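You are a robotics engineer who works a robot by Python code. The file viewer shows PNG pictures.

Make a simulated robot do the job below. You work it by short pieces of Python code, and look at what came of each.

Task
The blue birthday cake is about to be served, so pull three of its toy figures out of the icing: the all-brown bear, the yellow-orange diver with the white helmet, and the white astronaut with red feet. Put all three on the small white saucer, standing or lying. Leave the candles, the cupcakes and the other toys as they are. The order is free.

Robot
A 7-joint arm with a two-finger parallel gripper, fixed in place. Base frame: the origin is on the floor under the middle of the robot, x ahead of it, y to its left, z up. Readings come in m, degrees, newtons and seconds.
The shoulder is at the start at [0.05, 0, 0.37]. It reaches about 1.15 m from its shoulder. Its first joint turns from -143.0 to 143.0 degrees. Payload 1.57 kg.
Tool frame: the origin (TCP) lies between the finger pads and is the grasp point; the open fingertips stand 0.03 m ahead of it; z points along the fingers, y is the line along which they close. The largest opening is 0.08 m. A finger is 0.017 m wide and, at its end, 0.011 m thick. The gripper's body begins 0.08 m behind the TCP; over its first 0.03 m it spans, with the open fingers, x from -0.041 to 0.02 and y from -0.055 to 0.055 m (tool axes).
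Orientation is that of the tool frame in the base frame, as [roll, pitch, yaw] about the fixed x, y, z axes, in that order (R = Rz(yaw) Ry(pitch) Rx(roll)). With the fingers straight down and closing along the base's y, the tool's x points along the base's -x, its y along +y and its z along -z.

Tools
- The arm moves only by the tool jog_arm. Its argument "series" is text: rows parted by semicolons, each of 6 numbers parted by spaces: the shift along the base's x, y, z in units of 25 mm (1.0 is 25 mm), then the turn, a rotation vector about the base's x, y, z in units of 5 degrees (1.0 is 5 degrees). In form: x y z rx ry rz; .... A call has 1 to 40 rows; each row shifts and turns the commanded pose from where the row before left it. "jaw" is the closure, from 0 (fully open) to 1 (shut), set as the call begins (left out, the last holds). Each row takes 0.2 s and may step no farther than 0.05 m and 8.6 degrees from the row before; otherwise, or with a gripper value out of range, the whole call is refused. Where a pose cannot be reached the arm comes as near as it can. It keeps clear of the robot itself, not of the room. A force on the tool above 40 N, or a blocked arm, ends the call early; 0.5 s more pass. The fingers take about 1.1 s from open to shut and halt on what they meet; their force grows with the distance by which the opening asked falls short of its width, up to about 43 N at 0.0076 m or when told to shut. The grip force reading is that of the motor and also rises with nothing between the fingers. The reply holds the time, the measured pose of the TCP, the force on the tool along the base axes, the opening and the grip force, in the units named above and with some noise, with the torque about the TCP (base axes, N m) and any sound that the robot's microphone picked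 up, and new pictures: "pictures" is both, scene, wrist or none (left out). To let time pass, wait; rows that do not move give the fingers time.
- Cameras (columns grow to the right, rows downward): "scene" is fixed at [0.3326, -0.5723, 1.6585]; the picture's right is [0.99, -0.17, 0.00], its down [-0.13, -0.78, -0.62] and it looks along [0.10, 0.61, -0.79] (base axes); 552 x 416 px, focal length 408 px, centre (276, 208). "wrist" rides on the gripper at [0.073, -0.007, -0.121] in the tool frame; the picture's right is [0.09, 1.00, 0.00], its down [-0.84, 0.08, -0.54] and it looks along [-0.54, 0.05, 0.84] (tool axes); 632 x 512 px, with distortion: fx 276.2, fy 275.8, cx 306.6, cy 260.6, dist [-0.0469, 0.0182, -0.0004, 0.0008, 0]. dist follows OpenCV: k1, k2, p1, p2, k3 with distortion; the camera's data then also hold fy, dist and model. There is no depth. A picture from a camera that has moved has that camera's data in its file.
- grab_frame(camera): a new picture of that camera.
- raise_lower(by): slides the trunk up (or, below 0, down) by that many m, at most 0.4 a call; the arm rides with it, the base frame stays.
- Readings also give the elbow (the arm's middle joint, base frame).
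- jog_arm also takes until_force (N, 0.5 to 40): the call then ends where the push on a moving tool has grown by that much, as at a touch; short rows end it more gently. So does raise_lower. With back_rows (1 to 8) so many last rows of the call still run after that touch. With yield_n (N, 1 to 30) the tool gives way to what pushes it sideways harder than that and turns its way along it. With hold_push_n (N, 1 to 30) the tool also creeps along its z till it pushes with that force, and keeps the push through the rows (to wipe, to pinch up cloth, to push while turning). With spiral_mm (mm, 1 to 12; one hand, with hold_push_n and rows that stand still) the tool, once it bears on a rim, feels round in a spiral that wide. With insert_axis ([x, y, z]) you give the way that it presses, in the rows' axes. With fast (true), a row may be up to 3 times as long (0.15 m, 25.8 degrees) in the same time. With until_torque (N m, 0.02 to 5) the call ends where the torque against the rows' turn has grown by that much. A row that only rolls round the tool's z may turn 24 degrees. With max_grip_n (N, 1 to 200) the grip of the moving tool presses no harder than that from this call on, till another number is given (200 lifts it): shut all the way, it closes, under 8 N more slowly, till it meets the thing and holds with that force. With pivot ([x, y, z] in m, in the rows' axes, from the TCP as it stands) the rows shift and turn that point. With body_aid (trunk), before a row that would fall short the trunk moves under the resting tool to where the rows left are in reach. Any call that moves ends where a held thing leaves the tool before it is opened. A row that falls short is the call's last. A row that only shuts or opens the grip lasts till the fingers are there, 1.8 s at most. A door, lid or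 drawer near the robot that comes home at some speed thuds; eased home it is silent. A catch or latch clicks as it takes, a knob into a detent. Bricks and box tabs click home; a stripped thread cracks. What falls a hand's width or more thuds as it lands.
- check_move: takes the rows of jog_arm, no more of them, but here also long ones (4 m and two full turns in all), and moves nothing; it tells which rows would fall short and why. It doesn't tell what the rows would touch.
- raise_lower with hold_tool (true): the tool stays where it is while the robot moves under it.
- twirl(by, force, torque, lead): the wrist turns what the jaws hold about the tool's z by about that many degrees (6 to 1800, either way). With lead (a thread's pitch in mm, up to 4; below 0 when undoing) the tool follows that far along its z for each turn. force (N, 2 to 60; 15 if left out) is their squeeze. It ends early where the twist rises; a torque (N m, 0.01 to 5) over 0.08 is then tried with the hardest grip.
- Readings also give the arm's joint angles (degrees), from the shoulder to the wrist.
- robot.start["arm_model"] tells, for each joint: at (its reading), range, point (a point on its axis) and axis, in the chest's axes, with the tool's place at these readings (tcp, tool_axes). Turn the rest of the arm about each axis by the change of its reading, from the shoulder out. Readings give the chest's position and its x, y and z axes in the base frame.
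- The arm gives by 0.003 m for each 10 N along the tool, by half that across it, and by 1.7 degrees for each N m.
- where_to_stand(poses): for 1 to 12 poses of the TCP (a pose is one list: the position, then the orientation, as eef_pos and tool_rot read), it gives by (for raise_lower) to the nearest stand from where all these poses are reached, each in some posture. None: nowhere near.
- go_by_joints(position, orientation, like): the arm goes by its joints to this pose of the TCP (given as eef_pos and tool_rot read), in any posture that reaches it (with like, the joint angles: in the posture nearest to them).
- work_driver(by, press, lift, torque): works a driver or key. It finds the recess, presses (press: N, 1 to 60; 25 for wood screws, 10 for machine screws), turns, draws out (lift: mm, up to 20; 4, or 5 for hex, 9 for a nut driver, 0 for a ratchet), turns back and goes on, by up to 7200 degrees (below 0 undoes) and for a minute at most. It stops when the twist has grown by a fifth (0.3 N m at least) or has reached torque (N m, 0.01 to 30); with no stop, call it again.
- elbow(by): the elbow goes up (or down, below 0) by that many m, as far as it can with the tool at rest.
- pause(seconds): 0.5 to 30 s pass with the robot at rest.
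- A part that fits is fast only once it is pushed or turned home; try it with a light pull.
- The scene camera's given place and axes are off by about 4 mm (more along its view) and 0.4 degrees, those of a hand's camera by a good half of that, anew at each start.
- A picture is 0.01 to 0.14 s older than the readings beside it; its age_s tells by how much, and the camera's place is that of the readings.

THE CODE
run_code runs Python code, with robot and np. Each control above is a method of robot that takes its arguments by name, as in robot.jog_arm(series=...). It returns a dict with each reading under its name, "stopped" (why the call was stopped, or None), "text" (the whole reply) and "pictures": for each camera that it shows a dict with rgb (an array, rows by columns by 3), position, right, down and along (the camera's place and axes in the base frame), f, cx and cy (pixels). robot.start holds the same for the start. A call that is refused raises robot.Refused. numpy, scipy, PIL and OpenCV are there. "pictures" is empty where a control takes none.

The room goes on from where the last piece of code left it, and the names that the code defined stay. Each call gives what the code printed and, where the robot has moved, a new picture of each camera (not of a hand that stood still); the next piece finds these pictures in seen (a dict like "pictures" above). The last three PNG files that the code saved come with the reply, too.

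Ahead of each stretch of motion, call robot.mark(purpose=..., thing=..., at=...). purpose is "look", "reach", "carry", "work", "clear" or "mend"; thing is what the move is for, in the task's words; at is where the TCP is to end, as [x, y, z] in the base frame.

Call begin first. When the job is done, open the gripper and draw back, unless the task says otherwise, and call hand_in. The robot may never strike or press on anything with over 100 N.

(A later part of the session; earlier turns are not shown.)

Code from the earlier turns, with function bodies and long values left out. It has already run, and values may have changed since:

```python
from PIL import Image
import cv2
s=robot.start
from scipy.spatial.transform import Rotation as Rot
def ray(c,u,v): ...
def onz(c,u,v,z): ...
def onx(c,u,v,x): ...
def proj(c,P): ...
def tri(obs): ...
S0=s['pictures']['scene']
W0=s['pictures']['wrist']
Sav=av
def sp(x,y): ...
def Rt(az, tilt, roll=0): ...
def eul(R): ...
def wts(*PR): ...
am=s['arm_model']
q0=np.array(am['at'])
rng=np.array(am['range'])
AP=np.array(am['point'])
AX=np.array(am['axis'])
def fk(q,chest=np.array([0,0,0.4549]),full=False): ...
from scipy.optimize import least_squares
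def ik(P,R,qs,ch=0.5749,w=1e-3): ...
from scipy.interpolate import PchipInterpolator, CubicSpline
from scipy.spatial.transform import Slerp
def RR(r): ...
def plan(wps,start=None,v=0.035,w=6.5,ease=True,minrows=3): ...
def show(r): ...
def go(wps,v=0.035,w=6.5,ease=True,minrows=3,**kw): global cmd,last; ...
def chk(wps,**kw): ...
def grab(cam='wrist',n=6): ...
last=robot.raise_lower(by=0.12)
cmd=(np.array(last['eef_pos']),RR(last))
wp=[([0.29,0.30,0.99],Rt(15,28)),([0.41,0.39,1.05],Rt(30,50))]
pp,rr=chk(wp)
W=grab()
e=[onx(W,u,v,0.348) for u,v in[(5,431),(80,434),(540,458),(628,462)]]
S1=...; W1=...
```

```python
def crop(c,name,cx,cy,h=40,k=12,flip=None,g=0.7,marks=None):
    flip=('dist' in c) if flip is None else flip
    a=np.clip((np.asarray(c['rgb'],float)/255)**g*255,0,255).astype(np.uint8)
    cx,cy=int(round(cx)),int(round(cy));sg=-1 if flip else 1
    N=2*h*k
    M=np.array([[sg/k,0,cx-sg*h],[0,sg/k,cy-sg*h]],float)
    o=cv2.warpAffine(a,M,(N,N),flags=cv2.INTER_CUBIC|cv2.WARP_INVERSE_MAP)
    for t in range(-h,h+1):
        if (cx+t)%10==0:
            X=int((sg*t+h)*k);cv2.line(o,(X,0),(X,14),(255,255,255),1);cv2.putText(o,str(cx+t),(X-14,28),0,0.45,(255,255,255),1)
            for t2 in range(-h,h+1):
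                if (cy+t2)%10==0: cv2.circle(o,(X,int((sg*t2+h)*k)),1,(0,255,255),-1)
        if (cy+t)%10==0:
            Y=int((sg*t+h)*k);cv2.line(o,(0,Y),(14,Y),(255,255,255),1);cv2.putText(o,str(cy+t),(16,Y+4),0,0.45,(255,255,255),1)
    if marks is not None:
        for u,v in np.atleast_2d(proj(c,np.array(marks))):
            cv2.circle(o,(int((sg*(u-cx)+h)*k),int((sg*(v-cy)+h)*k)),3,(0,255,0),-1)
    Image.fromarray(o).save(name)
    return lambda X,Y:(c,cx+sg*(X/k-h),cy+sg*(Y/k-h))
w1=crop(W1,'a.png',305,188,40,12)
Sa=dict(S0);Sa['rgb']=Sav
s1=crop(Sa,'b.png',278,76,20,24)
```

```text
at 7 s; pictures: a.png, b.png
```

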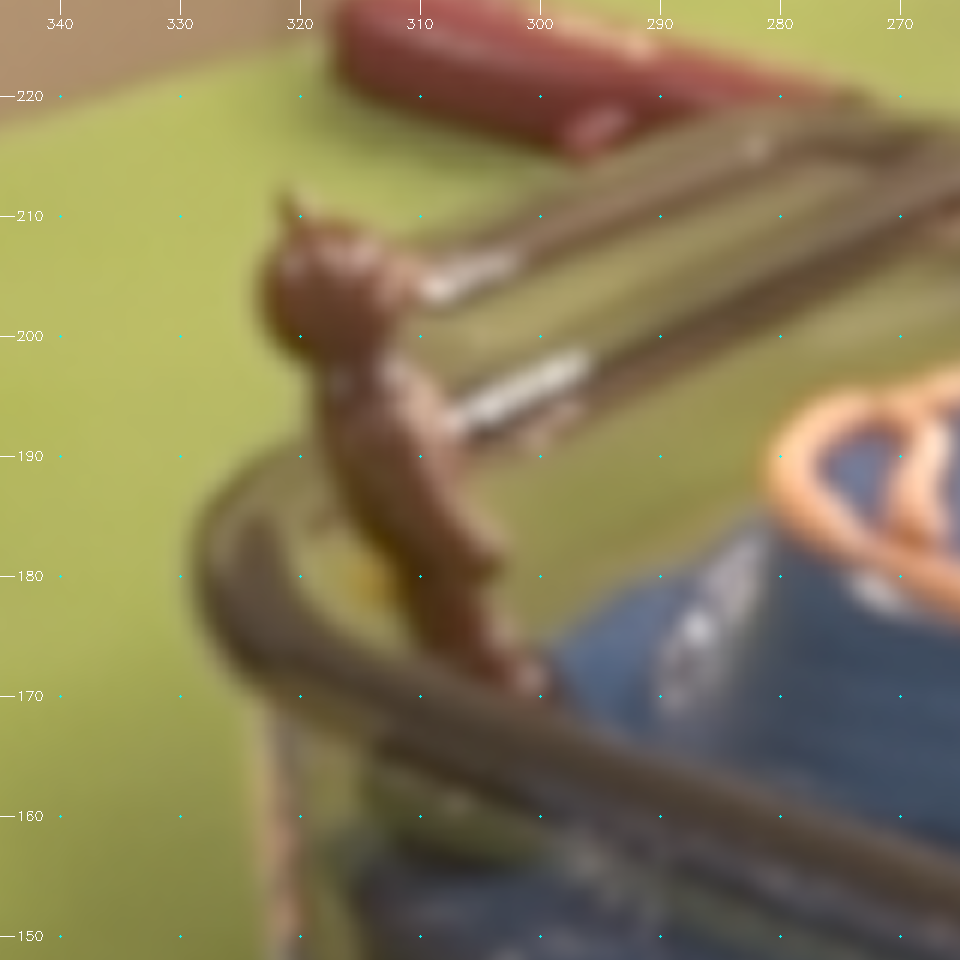

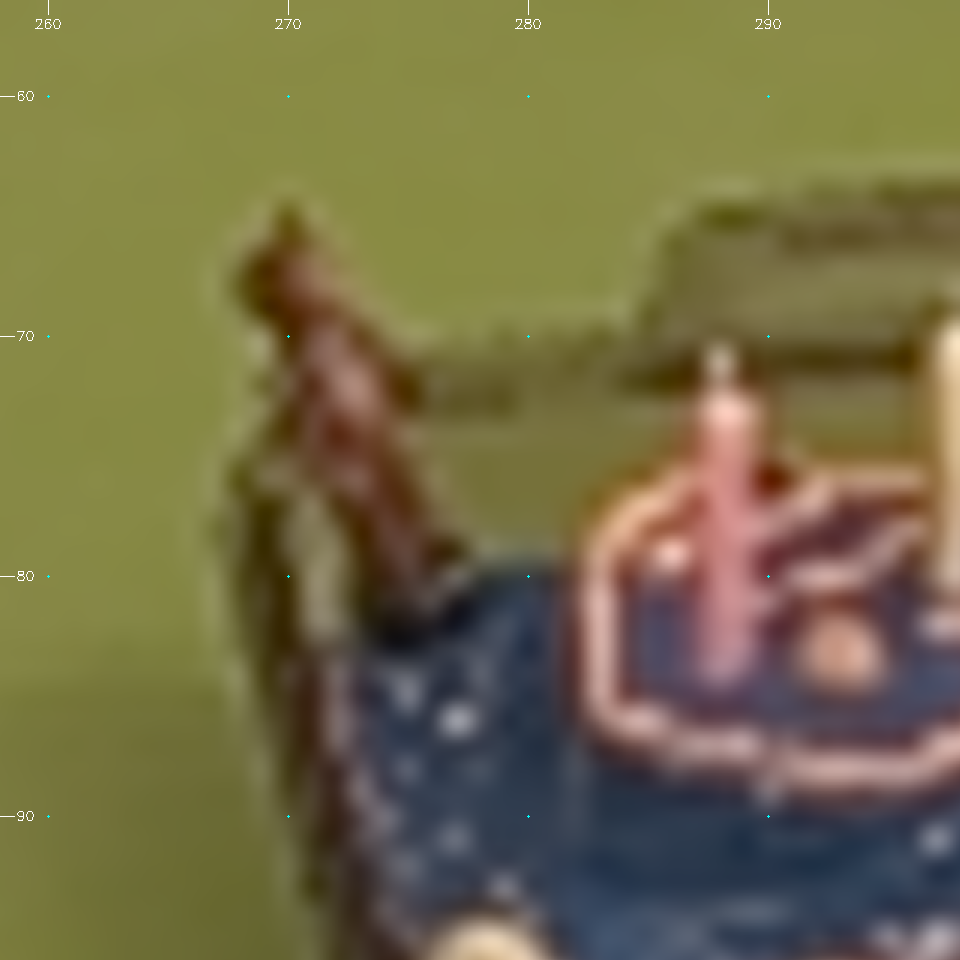

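```python
print('head',tri([w1(335,292),s1(285,285)]))
print('chest',tri([w1(385,450),s1(345,400)]))
print('foot',tri([w1(495,700),s1(410,585)]))
print('candle top',tri([(W1,(1263-768)/2,(1023-597)/2),s1(725,405)]))
print('candle bot',tri([(W1,(1263-767)/2,(1023-667)/2),s1(720,680)]))
print('blond head',tri([(W1,(1263-976)/2,(1023-712)/2),(Sa,*sp(192,478))]))
print('white head',tri([(W1,(1263-1133)/2,(1023-662)/2),(Sa,*sp(645,567))]))
print('black head',tri([(W1,(1263-903)/2,(1023-611)/2),(Sa,*sp(545,347))]))
print('corner',tri([(W1,(1263-93)/2,(1023-729)/2),(Sa,218.3,56)]))
print('finger tips',proj(S1,cmd[0]+cmd[1].apply([[0,.045,.03],[0,-.045,.03]])))
crop(S1,'a.png',255,70,30,16,marks=cmd[0]+cmd[1].apply([[0,.045,.03],[0,-.045,.03],[0,.045,.0],[0,-.045,.0]]))
Pm=np.array(last['eef_pos'])
crop(W1,'b.png',306,260,110,5,marks=Pm+RR(last).apply([[x,y,z] for x in(-.0085,.0085) for y in(-.04,.04) for z in(0,.03)]+[[0,0,0]]))
```

```text
head (array([0.4859, 0.4465, 0.9913]), [0.0022, 0.0022])
chest (array([0.4926, 0.445 , 0.9769]), [0.0015, 0.0015])
foot (array([0.499 , 0.437 , 0.9565]), [0.001, 0.001])
candle top (array([0.5299, 0.3997, 1.0009]), [0.002, 0.002])
candle bot (array([0.5291, 0.3958, 0.9675]), [0.0013, 0.0013])
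blond head (array([0.4877, 0.3112, 0.9913]), [0.0007, 0.0007])
white head (array([0.5972, 0.2557, 0.9894]), [0.0018, 0.0018])
black head (array([0.5921, 0.3496, 0.9914]), [0.0022, 0.0022])
corner (array([0.3495, 0.6561, 0.9153]), [0.0038, 0.0038])
finger tips [[241.8825  59.8963]
 [262.2172  74.6601]]
at 7 s; pictures: a.png, b.png
```

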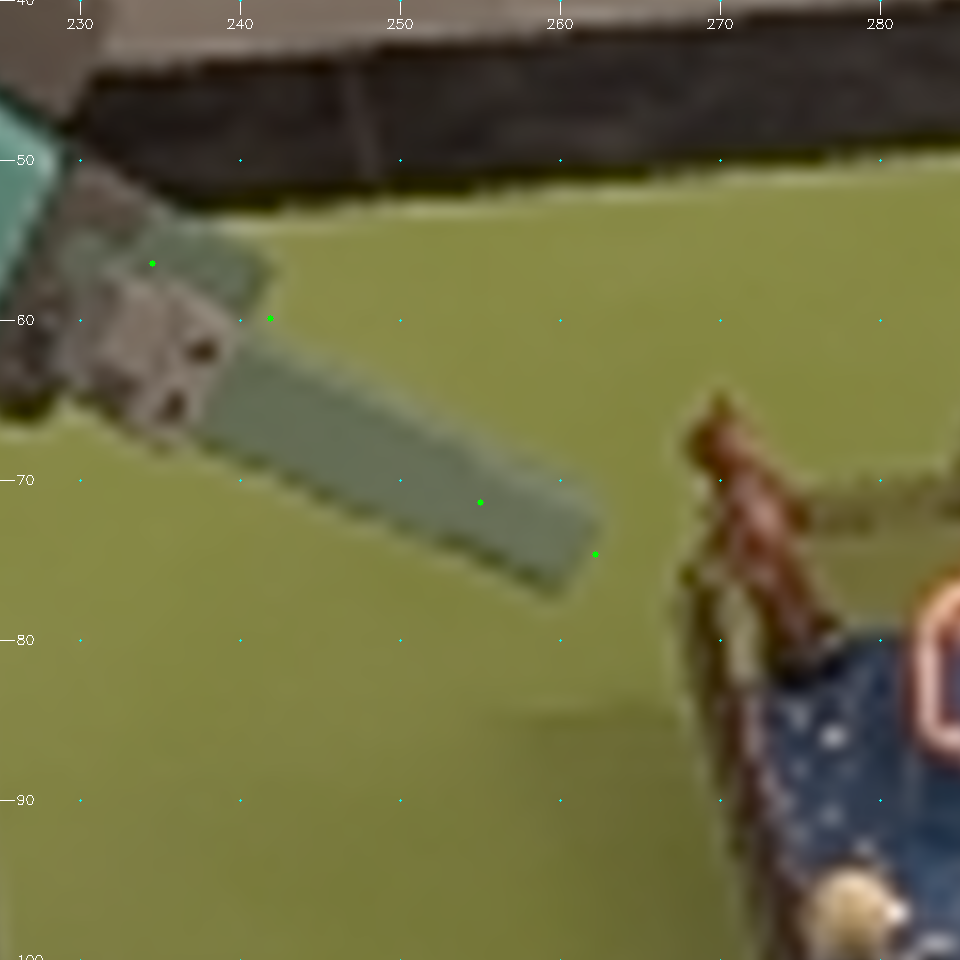

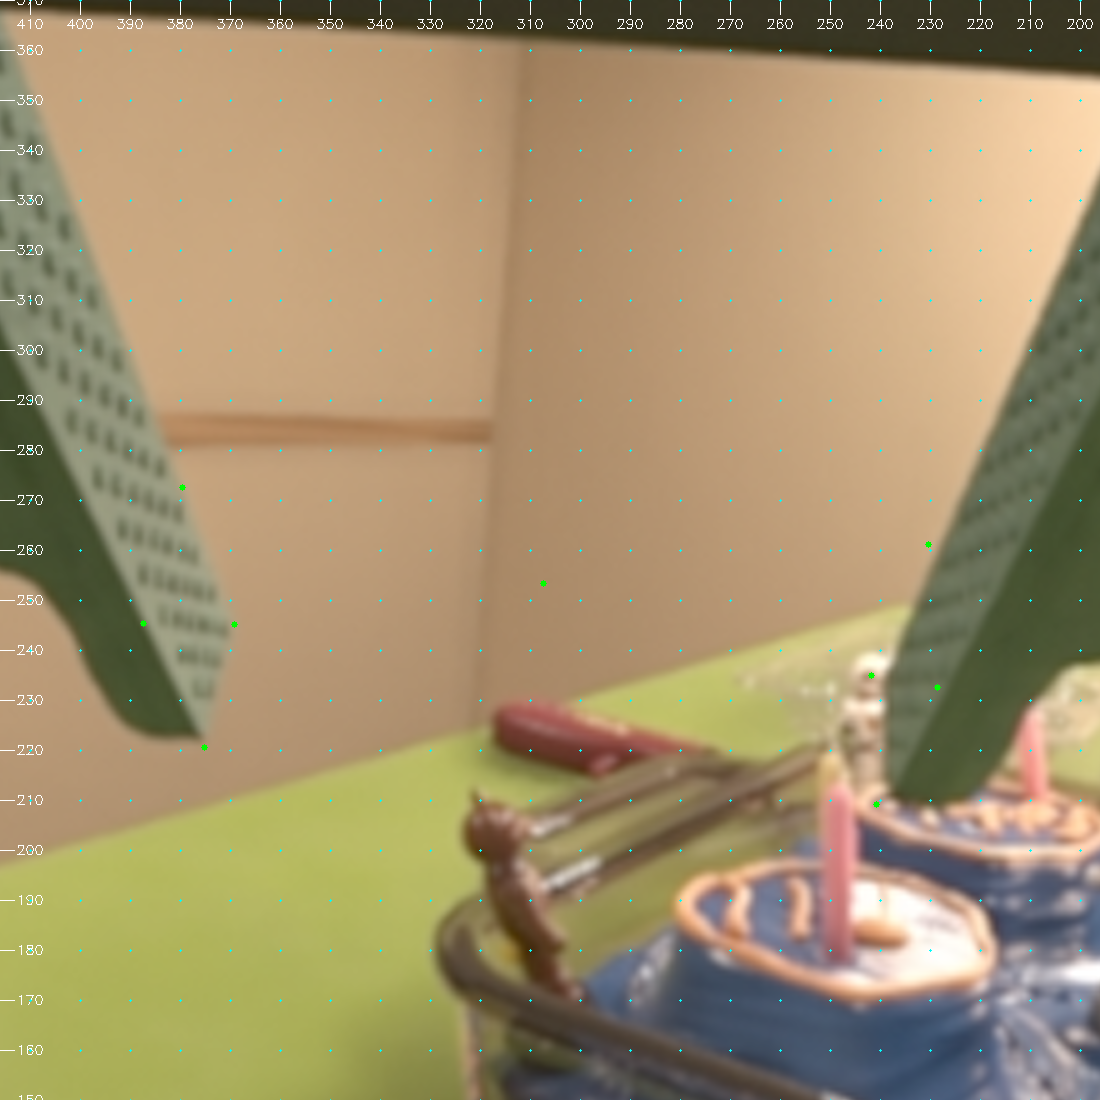

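```python
def corr(c):
    c=dict(c)
    if 'dist' in c: c['cx']=306.6-1.5;c['cy']=260.6+1.0
    else: c['cx']=276-0.9;c['cy']=208-0.6
    return c
W1c=corr(W1);Sc=corr(Sa)
def C(o): return (corr(o[0]),o[1],o[2])
for n,o in [('head',[w1(335,292),s1(285,285)]),('chest',[w1(385,450),s1(345,400)]),('foot',[w1(495,700),s1(410,585)]),('cand',[(W1,(1263-768)/2,(1023-597)/2),s1(725,405)]),('candb',[(W1,(1263-767)/2,(1023-667)/2),s1(720,680)])]:
    print(n,tri([C(a) for a in o]))
p,d1=ray(Sc,269.3,82);_,d2=ray(Sc,*sp(238,900));n=np.cross(d1,d2)
for u,v in [w1(400,695)[1:],w1(900,880)[1:],((1263-1100)/2,(1023-850)/2),((1263-1250)/2,(1023-908)/2)]:
    o,d=ray(W1c,u,v);print('rim',o+d*((p-o)@n)/(d@n))
for X,Y in[(300,655),(240,610),(222,560),(250,490),(300,465),(500,430),(800,265)]:
    print(onz(W1c,*w1(X,Y)[1:],0.962))
for X,Y in[(260,600),(250,500),(285,430),(450,385),(650,378),(850,362)]:
    print(onz(Sc,*s1(X,Y)[1:],0.962))
```

```text
head (array([0.4888, 0.4496, 0.988 ]), [0.0014, 0.0014])
chest (array([0.4957, 0.4482, 0.9733]), [0.0008, 0.0008])
foot (array([0.5022, 0.4402, 0.9526]), [0.0004, 0.0004])
cand (array([0.5328, 0.4018, 0.9982]), [0.0014, 0.0014])
candb (array([0.5323, 0.398 , 0.9643]), [0.0008, 0.0008])
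rim [0.4828 0.4364 0.961 ]
rim [0.4822 0.3958 0.9615]
rim [0.4802 0.2765 0.9635]
rim [0.4798 0.2476 0.9636]
[0.4813 0.4444 0.962 ]
[0.4844 0.4523 0.962 ]
[0.4906 0.4588 0.962 ]
[0.503  0.4655 0.962 ]
[0.5101 0.4657 0.962 ]
[0.5286 0.4576 0.962 ]
[0.588  0.4594 0.962 ]
[0.4819 0.4274 0.962 ]
[0.4838 0.4478 0.962 ]
[0.4903 0.4614 0.962 ]
[0.5118 0.4674 0.962 ]
[0.5362 0.4648 0.962 ]
[0.5611 0.4641 0.962 ]
at 7 s; pictures: none, as the robot has not moved
```

```python
def Rl(az,tilt,lean):
    a=np.radians(az)
    return Rot.from_rotvec(-np.radians(lean)*np.array([np.cos(a),np.sin(a),0]))*Rt(az,tilt)
Rb=Rl(38,52,21);print(Rb.as_matrix())
Gb=np.array([0.4893,0.4472,0.986])
Tb=Gb-Rb.apply([0,0,0.021])
pre=Tb-Rb.apply([0,0,0.034])
print(Tb,pre)
chk([(pre,Rb),(Tb,Rb),(Tb+[-.012,.012,.045],Rb)])
robot.mark(purpose='reach',thing='all-brown bear',at=[float(a) for a in Tb])
go([(pre,Rb)],v=0.02,w=5,jaw=1-0.030/0.08)
W2=corr(grab());S2=corr(grab('scene'))
w2=crop(W2,'a.png',305,205,55,9,marks=[[0.4888,0.4496,0.988],[0.4957,0.4482,0.9733],[0.5022,0.4402,0.9526]])
s2=crop(S2,'b.png',268,70,25,18)
```

```text
[[-0.3113 -0.5748  0.7568]
 [-0.6016  0.7357  0.3113]
 [-0.7357 -0.3584 -0.5748]]
[0.4734 0.4407 0.9981] [0.4477 0.4301 1.0176]
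8 rows every row is in reach
t: 8.9
eef_pos: [0.4493, 0.43, 1.0189]
tool_rot: [-148.1, 47.4, -117.1]
force: [-0.4, -0.3, 0.4]
moment: [-0.01, 0.01, 0.02]
width: 0.0299
gripper_force: 0.0
joint angles: [-72.8, 2.7, 4.4, 14.1, -46.6, 24.4, 15.9]
elbow: [0.1425, 0.1439, 1.0998]
joints allow a turn about the tool's z of: [160.0, -190.0]
trunk travel left (down, up): [-0.21, 0.0]
chest position: [-0.0004, 0.0008, 0.5751]
chest axes: [[1.0, 0.0, -0.0003], [0.0, 1.0, -0.0023], [0.0003, 0.0023, 1.0]]
cmd [0.4477 0.4301 1.0176] rot err [0.0455 0.0097 0.2915]
at 9 s; pictures: scene, wrist, a.png, b.png
```

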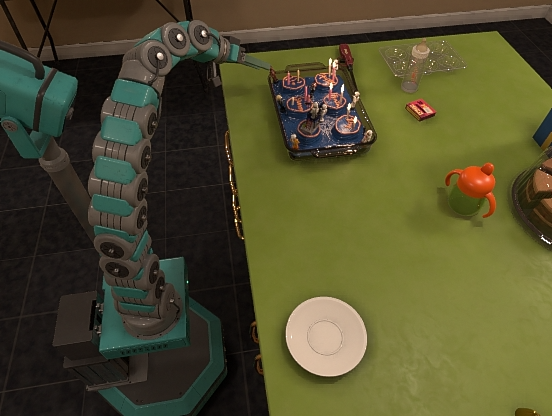

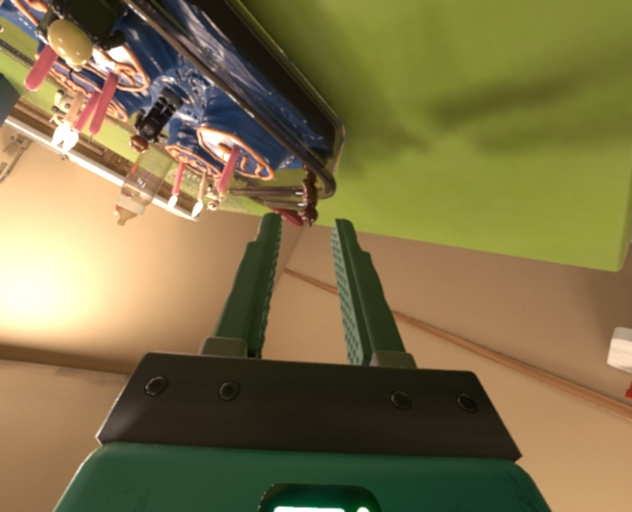

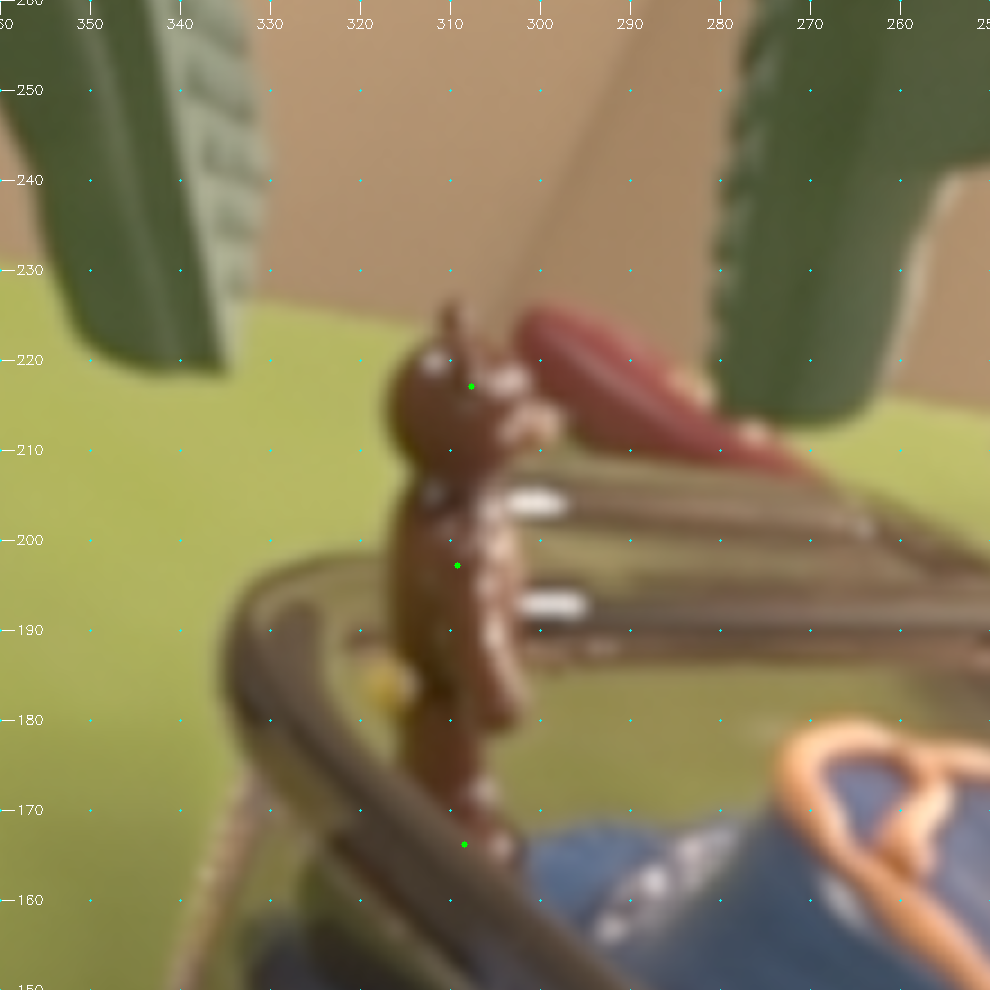

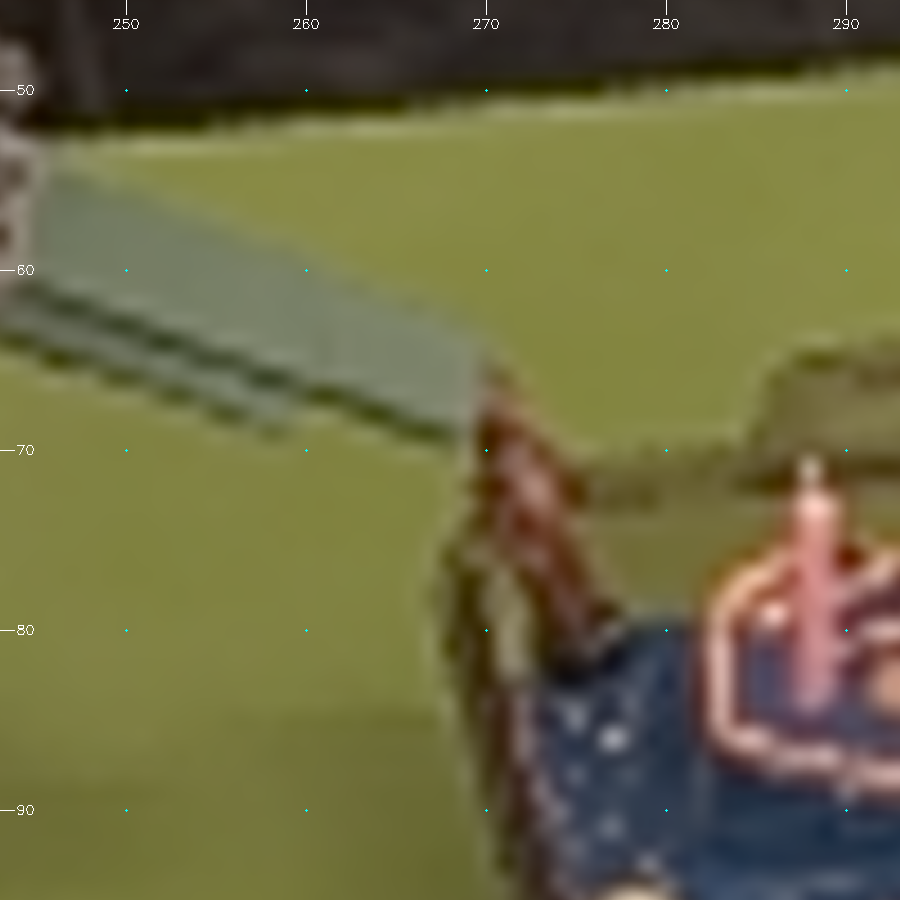

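```python
def intool(P,r=None):
    r=r or last
    return RR(r).inv().apply(np.array(P)-np.array(r['eef_pos']))
for n,o in [('head',[w1(330,292),w2(452,412),s1(285,285)]),('tail',[w1(378,578),w2(388,685)]),('hand',[w1(475,565),w2(497,712)]),('leg',[w1(455,635),w2(438,760)]),('toe',[w1(528,678),w2(500,847)])]:
    X,e=tri([C(a) for a in o]);print(n,X,e,intool(X),tri([C(a) for a in o[:2]]))
print(intool(W2['position']))
print('ws',tri([w2(452,412),C(s1(285,285))]))
# bear points on the plane through its axis
for X,Y in[(452,412),(455,590),(438,760)]:
    p,d=ray(*w2(X,Y));n=np.array([np.cos(.75),np.sin(.75),0]);P=p+d*((np.array([.4885,.4485,0])-p)@n)/(d@n);print(P,intool(P))
print(proj(W2,np.array(last['eef_pos'])+RR(last).apply([[.0085,.015,.03],[.0085,-.015,.03]])))
```

```text
head [0.4892 0.4506 0.9867] [0.0009, 0.0014, 0.002] [-0.001   0.0035  0.0551] (array([0.4981, 0.4562, 0.9825]), [0.0005, 0.0005])
tail [0.4925 0.4462 0.9636] [0.0007, 0.0007] [0.0176 0.0067 0.0695] (array([0.4925, 0.4462, 0.9636]), [0.0007, 0.0007])
hand [0.4963 0.4393 0.9657] [0.0001, 0.0001] [ 0.0191 -0.0014  0.069 ] (array([0.4963, 0.4393, 0.9657]), [0.0001, 0.0001])
leg [0.4889 0.4368 0.9633] [0.0007, 0.0007] [0.0246 0.0019 0.064 ] (array([0.4889, 0.4368, 0.9633]), [0.0007, 0.0007])
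toe [0.5126 0.4433 0.9493] [0.0, 0.0] [ 0.0237 -0.002   0.092 ] (array([0.5126, 0.4433, 0.9493]), [0.0, 0.0])
[ 0.0752 -0.0064 -0.1221]
ws (array([0.4893, 0.4516, 0.9865]), [0.0016, 0.0016])
[0.4877 0.4494 0.9858] [0.0009 0.0038 0.0541]
[0.4919 0.4448 0.9731] [0.0116 0.0026 0.0632]
[0.4951 0.4415 0.96  ] [0.0223 0.003  0.072 ]
[[330.2751 219.9343]
 [280.0816 215.6544]]
at 9 s; pictures: none, as the robot has not moved
```

```python
def corr(c):
    c=dict(c)
    if 'dist' in c: c['cx']=306.4;c['cy']=260.2
    else: c['cx']=276-0.9;c['cy']=208-0.6
    return c
go([(cmd[0]+Rb.apply([0.0012,0.0008,0.0362]),Rb)],v=0.008,until_force=4)
W3=corr(grab())
w3=crop(W3,'a.png',305,225,55,9)
```

```text
t: 10.8
eef_pos: [0.4745, 0.4415, 0.9961]
tool_rot: [-148.1, 47.3, -117.0]
force: [-0.5, 0.0, 0.7]
moment: [-0.01, -0.03, 0.04]
width: 0.0299
gripper_force: 0.1
joint angles: [-70.9, 3.4, 5.2, 14.5, -47.0, 23.1, 16.3]
elbow: [0.1597, 0.1556, 1.089]
joints allow a turn about the tool's z of: [160.0, -190.0]
trunk travel left (down, up): [-0.21, 0.0]
chest position: [-0.0003, 0.001, 0.5751]
chest axes: [[1.0, 0.0, -0.0005], [0.0, 1.0, -0.0025], [0.0005, 0.0025, 1.0]]
cmd [0.4742 0.4412 0.9956] rot err [-0.0435  0.0554  0.3915]
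at 11 s; pictures: scene, wrist, a.png
```

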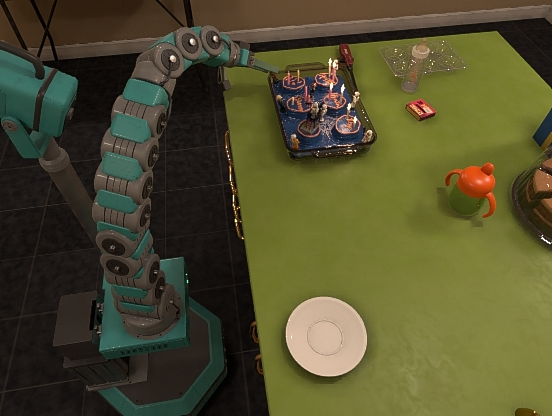

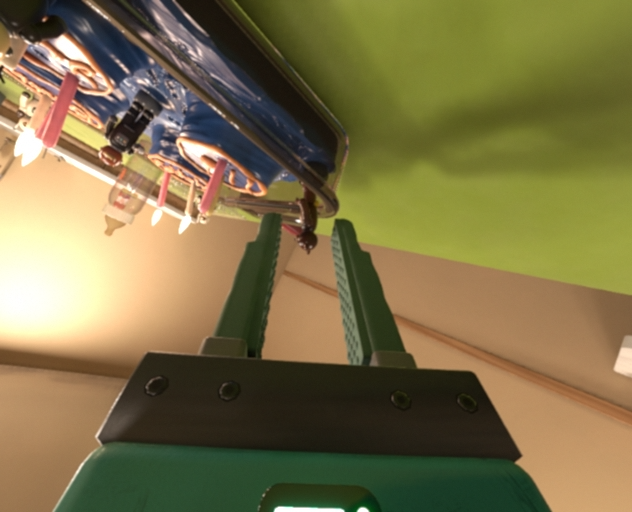

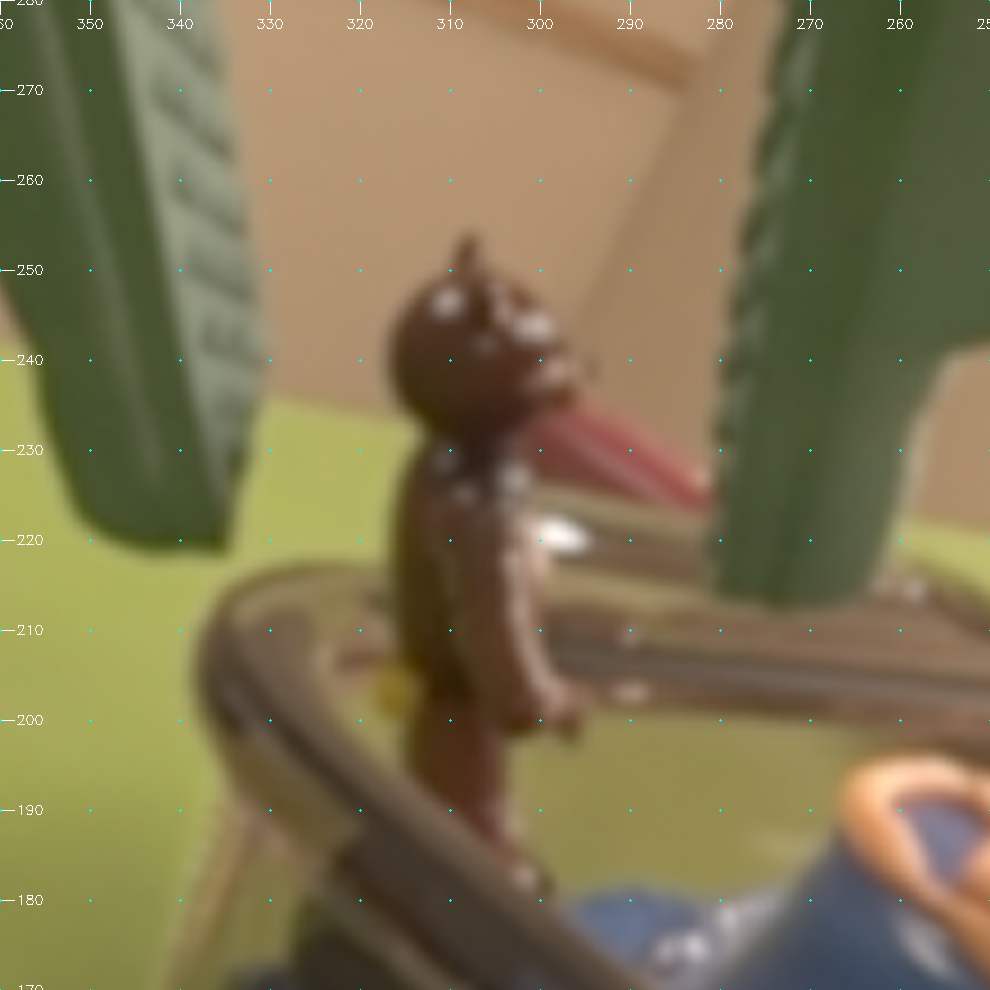

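```python
for n,o in [('head',[w1(330,292),w2(455,412),w3(473,355)]),('ear',[w1(285,195),w2(453,305),w3(470,238)]),('tail',[w1(378,578),w2(388,685),w3(398,692)])]:
    X,e=tri([C(a) for a in o]);print(n,X,e,intool(X))
X,e=tri([C(a) for a in [w1(330,292),w2(455,412),w3(473,355),s1(285,285)]]);print(X,e,intool(X))
X,e=tri([C(a) for a in [w1(330,292),w2(455,412),w3(473,355)]])
if intool(X)[2]<0.025:
    last=robot.jog_arm(series='0 0 0 0 0 0',jaw=1,max_grip_n=22);print(last['text'])
    W4=corr(grab());w4=crop(W4,'a.png',305,225,55,9)
```

```text
head [0.4914 0.4515 0.9863] [0.0017, 0.0003, 0.0018] [-0.004   0.0011  0.0216]
ear [0.4916 0.4564 0.9929] [0.0015, 0.0002, 0.0017] [-0.0119  0.0021  0.0195]
tail [0.4942 0.4474 0.9637] [0.0019, 0.0003, 0.0017] [0.0142 0.0045 0.0353]
[0.4892 0.4503 0.9874] [0.0018, 0.0008, 0.0018, 0.0016] [-0.0034  0.0011  0.0189]
t: 12.4
eef_pos: [0.475, 0.4404, 0.9963]
tool_rot: [-148.3, 47.5, -117.3]
force: [0.0, -0.3, 0.7]
mean force: [-0.13, 0.22, 0.22]
moment: [0.01, -0.01, 0.02]
width: 0.0109
gripper_force: 19.4
joint angles: [-70.8, 3.4, 5.2, 14.4, -46.9, 23.0, 16.2]
elbow: [0.1597, 0.1556, 1.089]
joints allow a turn about the tool's z of: [160.0, -190.0]
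trunk travel left (down, up): [-0.21, 0.0]
chest position: [-0.0004, 0.0009, 0.5751]
chest axes: [[1.0, 0.0, -0.0004], [0.0, 1.0, -0.0024], [0.0004, 0.0024, 1.0]]
at 12 s; pictures: scene, wrist, a.png
```

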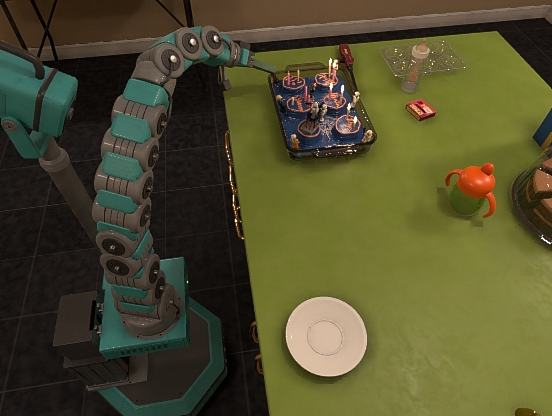

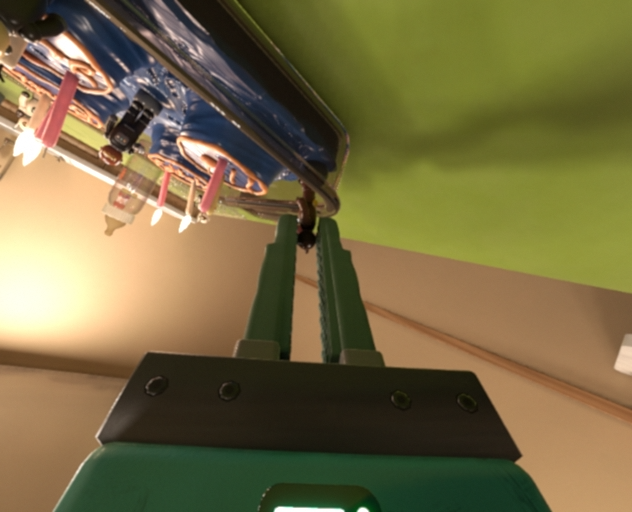

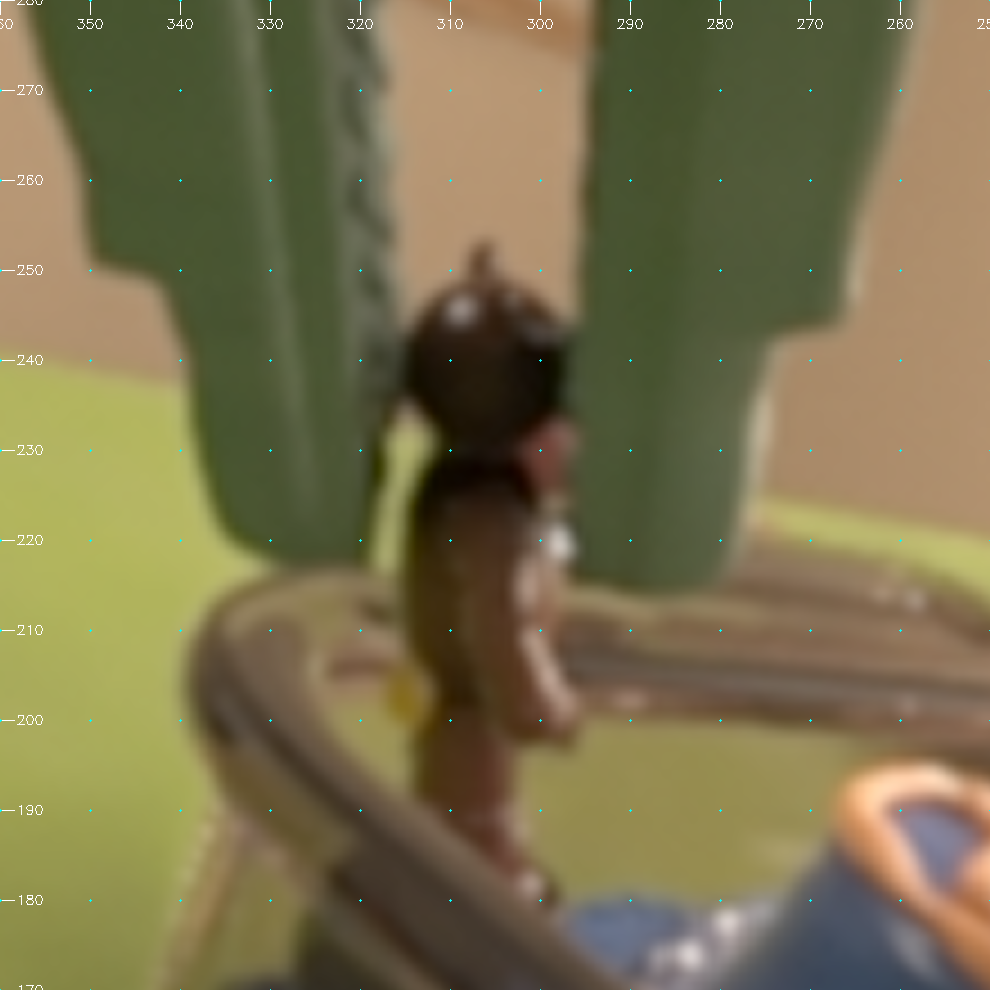

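```python
P=cmd[0].copy()
robot.mark(purpose='work',thing='all-brown bear',at=[float(a) for a in P+[-.007,.005,.045]])
go([(P+[-.0035,.003,.012],Rb),(P+[-.007,.005,.045],Rb)],v=0.006)
W5=corr(grab());w5=crop(W5,'a.png',305,200,70,7)
S5=corr(grab('scene'));s5=crop(S5,'b.png',326,336,50,10)
```

```text
t: 14.8
eef_pos: [0.4688, 0.4464, 1.0402]
tool_rot: [-148.5, 47.5, -117.1]
force: [-0.8, -1.0, -0.5]
moment: [-0.02, 0.0, -0.01]
width: 0.0109
gripper_force: 18.9
joint angles: [-73.1, 5.0, 4.7, 10.4, -44.7, 26.1, 9.3]
elbow: [0.1589, 0.1771, 1.0956]
joints allow a turn about the tool's z of: [160.0, -180.0]
trunk travel left (down, up): [-0.21, 0.0]
chest position: [-0.0003, 0.001, 0.5751]
chest axes: [[1.0, 0.0, -0.0004], [0.0, 1.0, -0.0027], [0.0004, 0.0027, 1.0]]
cmd [0.4672 0.4462 1.0406] rot err [0.2582 0.2045 0.5862]
at 15 s; pictures: scene, wrist, a.png, b.png
```

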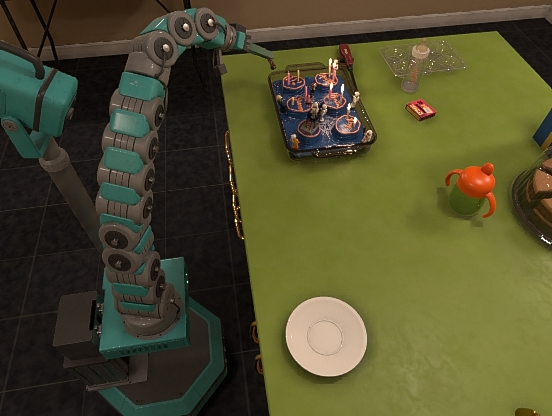

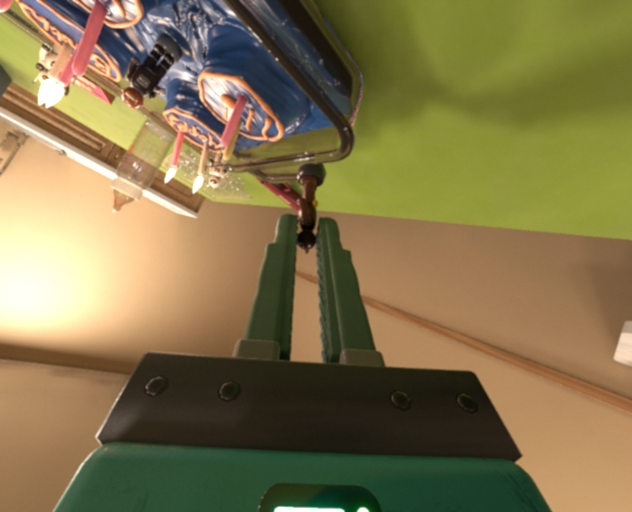

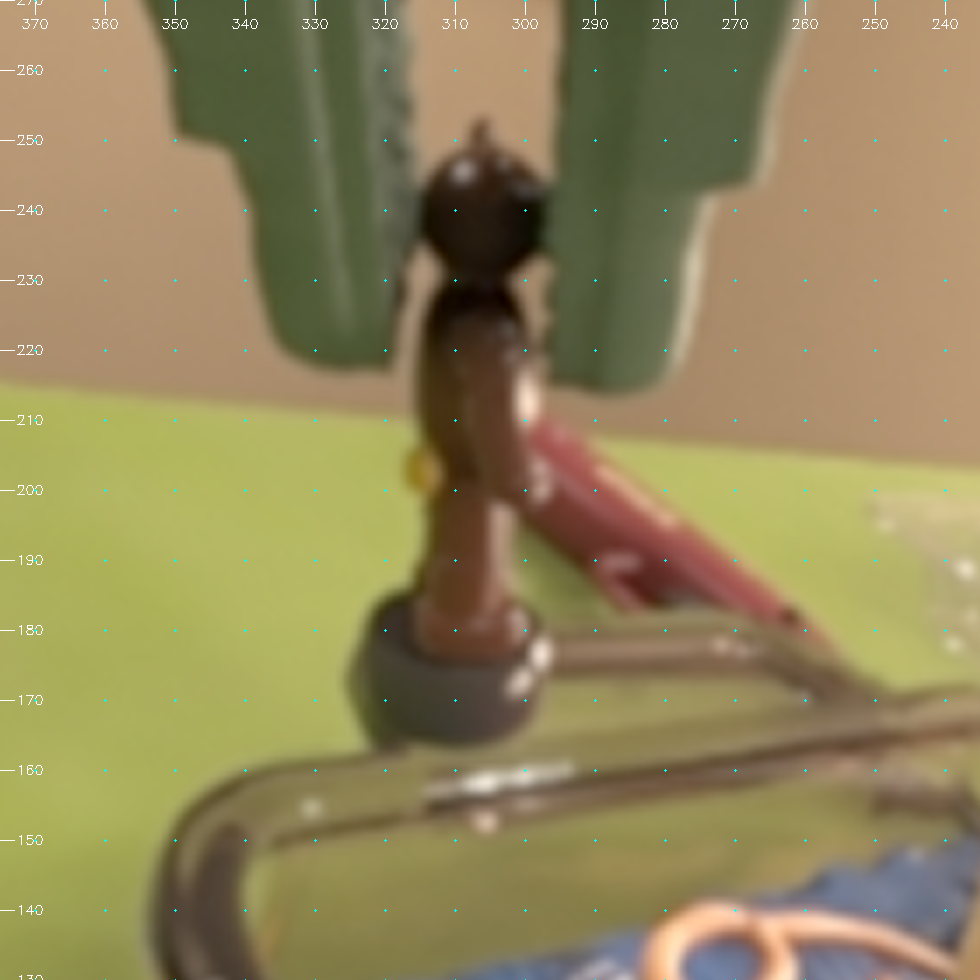

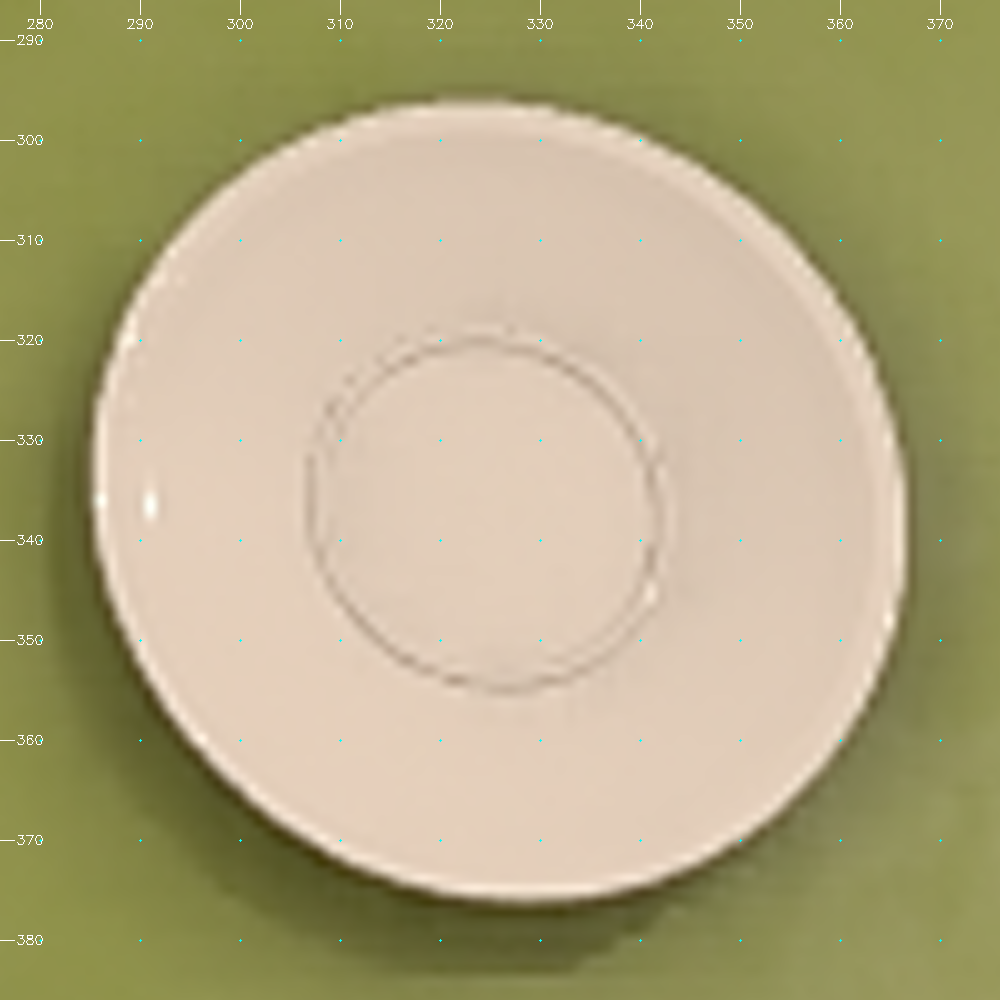

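```python
for z in(0.912,0.917,0.922):
    ring=np.array([onz(*s5(X,Y),z) for X,Y in[(310,490),(660,530),(480,342),(505,690)]]);print(z,ring.mean(0),np.linalg.norm(ring[0]-ring[1]))
for z in(0.925,0.93,0.935):
    ring=np.array([onz(*s5(X,Y),z) for X,Y in[(92,470),(908,530),(470,99),(530,902)]]);print(z,ring.mean(0),np.linalg.norm(ring[0]-ring[1]))
def toolcam(c,r):
    c=dict(c);Ri=RR(r).inv()
    c['position']=Ri.apply(c['position']-np.array(r['eef_pos']))
    for k in('right','down','along'): c[k]=Ri.apply(c[k])
    return c
TC=corr(toolcam(W0,s));print({k:TC[k] for k in('position','right','down','along')})
p,d=ray(TC,306,239.5);head=p+d*(0.02-p[2])/d[2];print(head)
p,d=ray(TC,311,175)
for t in(.175,.18,.185,.19):
    b=p+d*t;a=b-head;print(b,np.linalg.norm(a),np.degrees(np.arctan2(a[0],a[2])),np.degrees(np.arcsin(a[1]/np.linalg.norm(a))))
print(intool(tri([w5(447,668),(S5,273.5,68)])[0]))
crop(S5,'a.png',270,62,20,24)
```

```text
0.912 [ 0.4703 -0.3116  0.912 ] 0.06511398184332394
0.917 [ 0.4693 -0.3133  0.917 ] 0.06467785336480195
0.922 [ 0.4684 -0.3151  0.922 ] 0.06424172488628002
0.925 [ 0.4707 -0.3123  0.925 ] 0.1492398951402059
0.93 [ 0.4697 -0.314   0.93  ] 0.14822258160823454
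0.935 [ 0.4688 -0.3158  0.935 ] 0.1472052680762631
{'position': array([ 0.0744, -0.0084, -0.1218]), 'right': array([ 0.0926,  0.9956, -0.0001]), 'down': array([-0.837 ,  0.0778, -0.5417]), 'along': array([-0.5394,  0.0503,  0.8405])}
[-0.0023 -0.0015  0.02  ]
[ 0.0279 -0.0013  0.0468] 0.04035363704008662 48.442007634024655 0.315409957492079
[ 0.0265 -0.0011  0.0516] 0.04279121462614958 42.42517968235516 0.5707635556445078
[ 0.0252 -0.0009  0.0564] 0.04564822095108792 37.10793909630657 0.7912640719881381
[ 0.0239 -0.0007  0.0612] 0.048851121817390125 32.451404417014494 0.9788180971595278
[0.0273 0.0018 0.0527]
at 15 s; pictures: a.png
```

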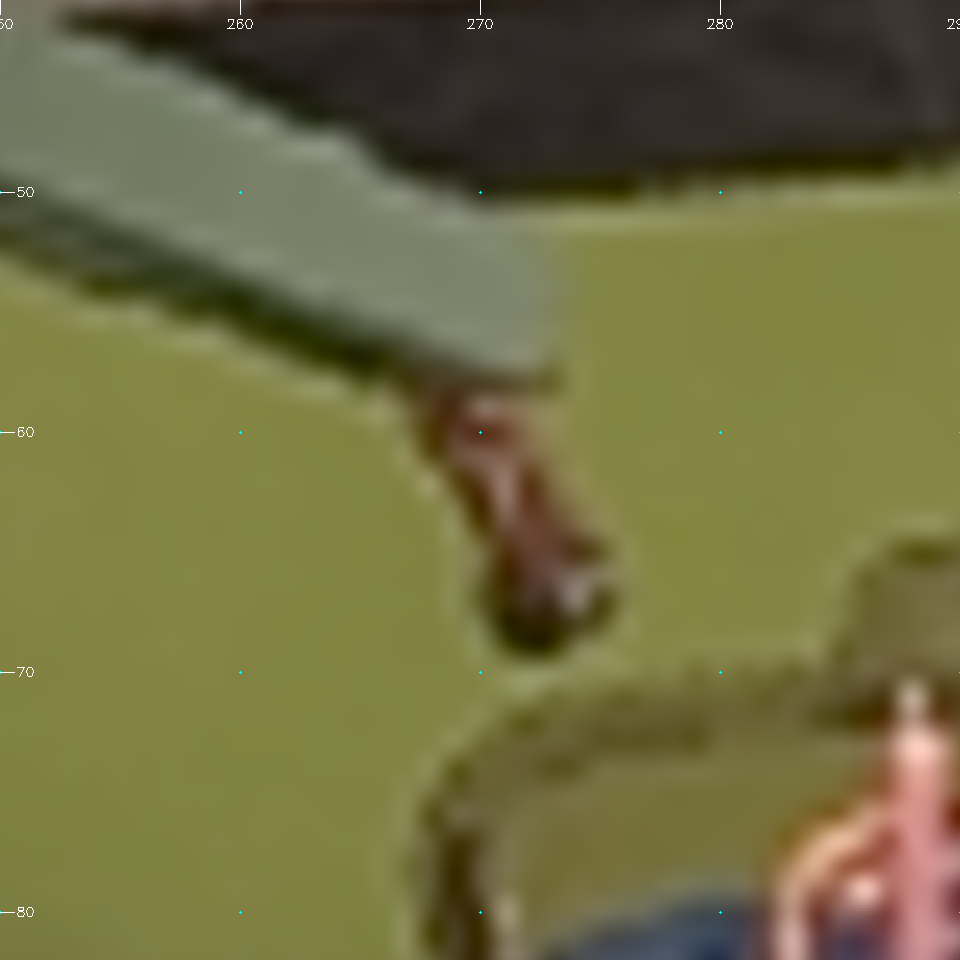

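```python
SC=np.array([0.4693,-0.3133,0.917])
azp=-33;fw=np.array([np.cos(np.radians(azp)),np.sin(np.radians(azp)),0]);lf=np.array([-fw[1],fw[0],0])
Rp=Rt(azp,43)
base_t=np.array([0.0267,-0.001,0.0515])
Tp=SC+0.017*fw+[0,0,0.003]-Rp.apply(base_t);print(Tp)
wp=[([0.405,0.33,1.06],Rl(30,50,14)),([0.42,-0.05,1.05],Rt(-8,46)),(Tp+[0,0,0.022],Rp)]
pp,rr=plan(wp,v=0.04)[1:];print(np.linalg.norm(np.diff(pp,axis=0),axis=1).max())
txt=robot.check_move(series=plan(wp,v=0.04)[0])['text'];print(txt)
print(np.array([p+r.apply(base_t) for p,r in zip(pp,rr)]))
```

```text
[ 0.471  -0.3132  0.9759]
0.0412267867393894
every row is in reach
[[ 0.4985  0.4454  0.9918]
 [ 0.49    0.4345  0.994 ]
 [ 0.4716  0.4111  0.9988]
 [ 0.4477  0.3772  1.0049]
 [ 0.433   0.3422  1.0082]
 [ 0.4309  0.3056  1.008 ]
 [ 0.4306  0.2675  1.0074]
 [ 0.4307  0.2285  1.0065]
 [ 0.431   0.1887  1.0055]
 [ 0.4316  0.1485  1.0042]
 [ 0.4325  0.1081  1.0027]
 [ 0.4336  0.0677  1.0011]
 [ 0.4349  0.0275  0.9993]
 [ 0.4364 -0.0121  0.9973]
 [ 0.4381 -0.051   0.9952]
 [ 0.4409 -0.0903  0.9921]
 [ 0.4454 -0.1294  0.987 ]
 [ 0.4513 -0.1682  0.9801]
 [ 0.4583 -0.2069  0.9718]
 [ 0.4662 -0.2453  0.9625]
 [ 0.4746 -0.2835  0.9526]
 [ 0.4807 -0.3101  0.9454]
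 [ 0.4836 -0.3226  0.942 ]]
at 15 s; pictures: scene, wrist
```

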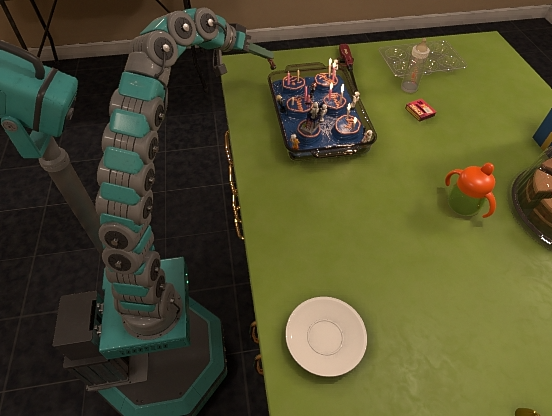

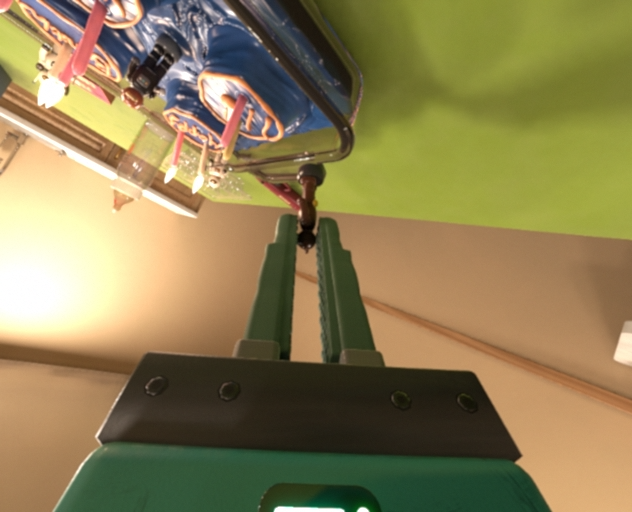

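```python
robot.mark(purpose='carry',thing='all-brown bear',at=[float(a) for a in Tp])
go(wp,v=0.04)
W6=corr(grab());w6=crop(W6,'a.png',305,170,130,4)
S6=corr(grab('scene'));s6=crop(S6,'b.png',326,330,50,10)
```

```text
t: 20.2
eef_pos: [0.4706, -0.3129, 0.9987]
tool_rot: [-179.9, 43.1, 147.1]
force: [0.4, 0.5, 0.2]
moment: [-0.05, 0.0, 0.0]
width: 0.0109
gripper_force: 19.4
joint angles: [-36.6, -7.1, 20.9, 13.1, -84.9, 32.4, 23.3]
elbow: [0.1215, -0.1978, 1.0619]
joints allow a turn about the tool's z of: [160.0, -200.0]
trunk travel left (down, up): [-0.21, 0.0]
chest position: [-0.0005, -0.0002, 0.5739]
chest axes: [[1.0, 0.0, -0.0002], [0.0, 1.0, 0.0004], [0.0002, -0.0004, 1.0]]
cmd [ 0.471  -0.3132  0.9979] rot err [-0.1157 -0.0442  0.0317]
at 20 s; pictures: scene, wrist, a.png, b.png
```

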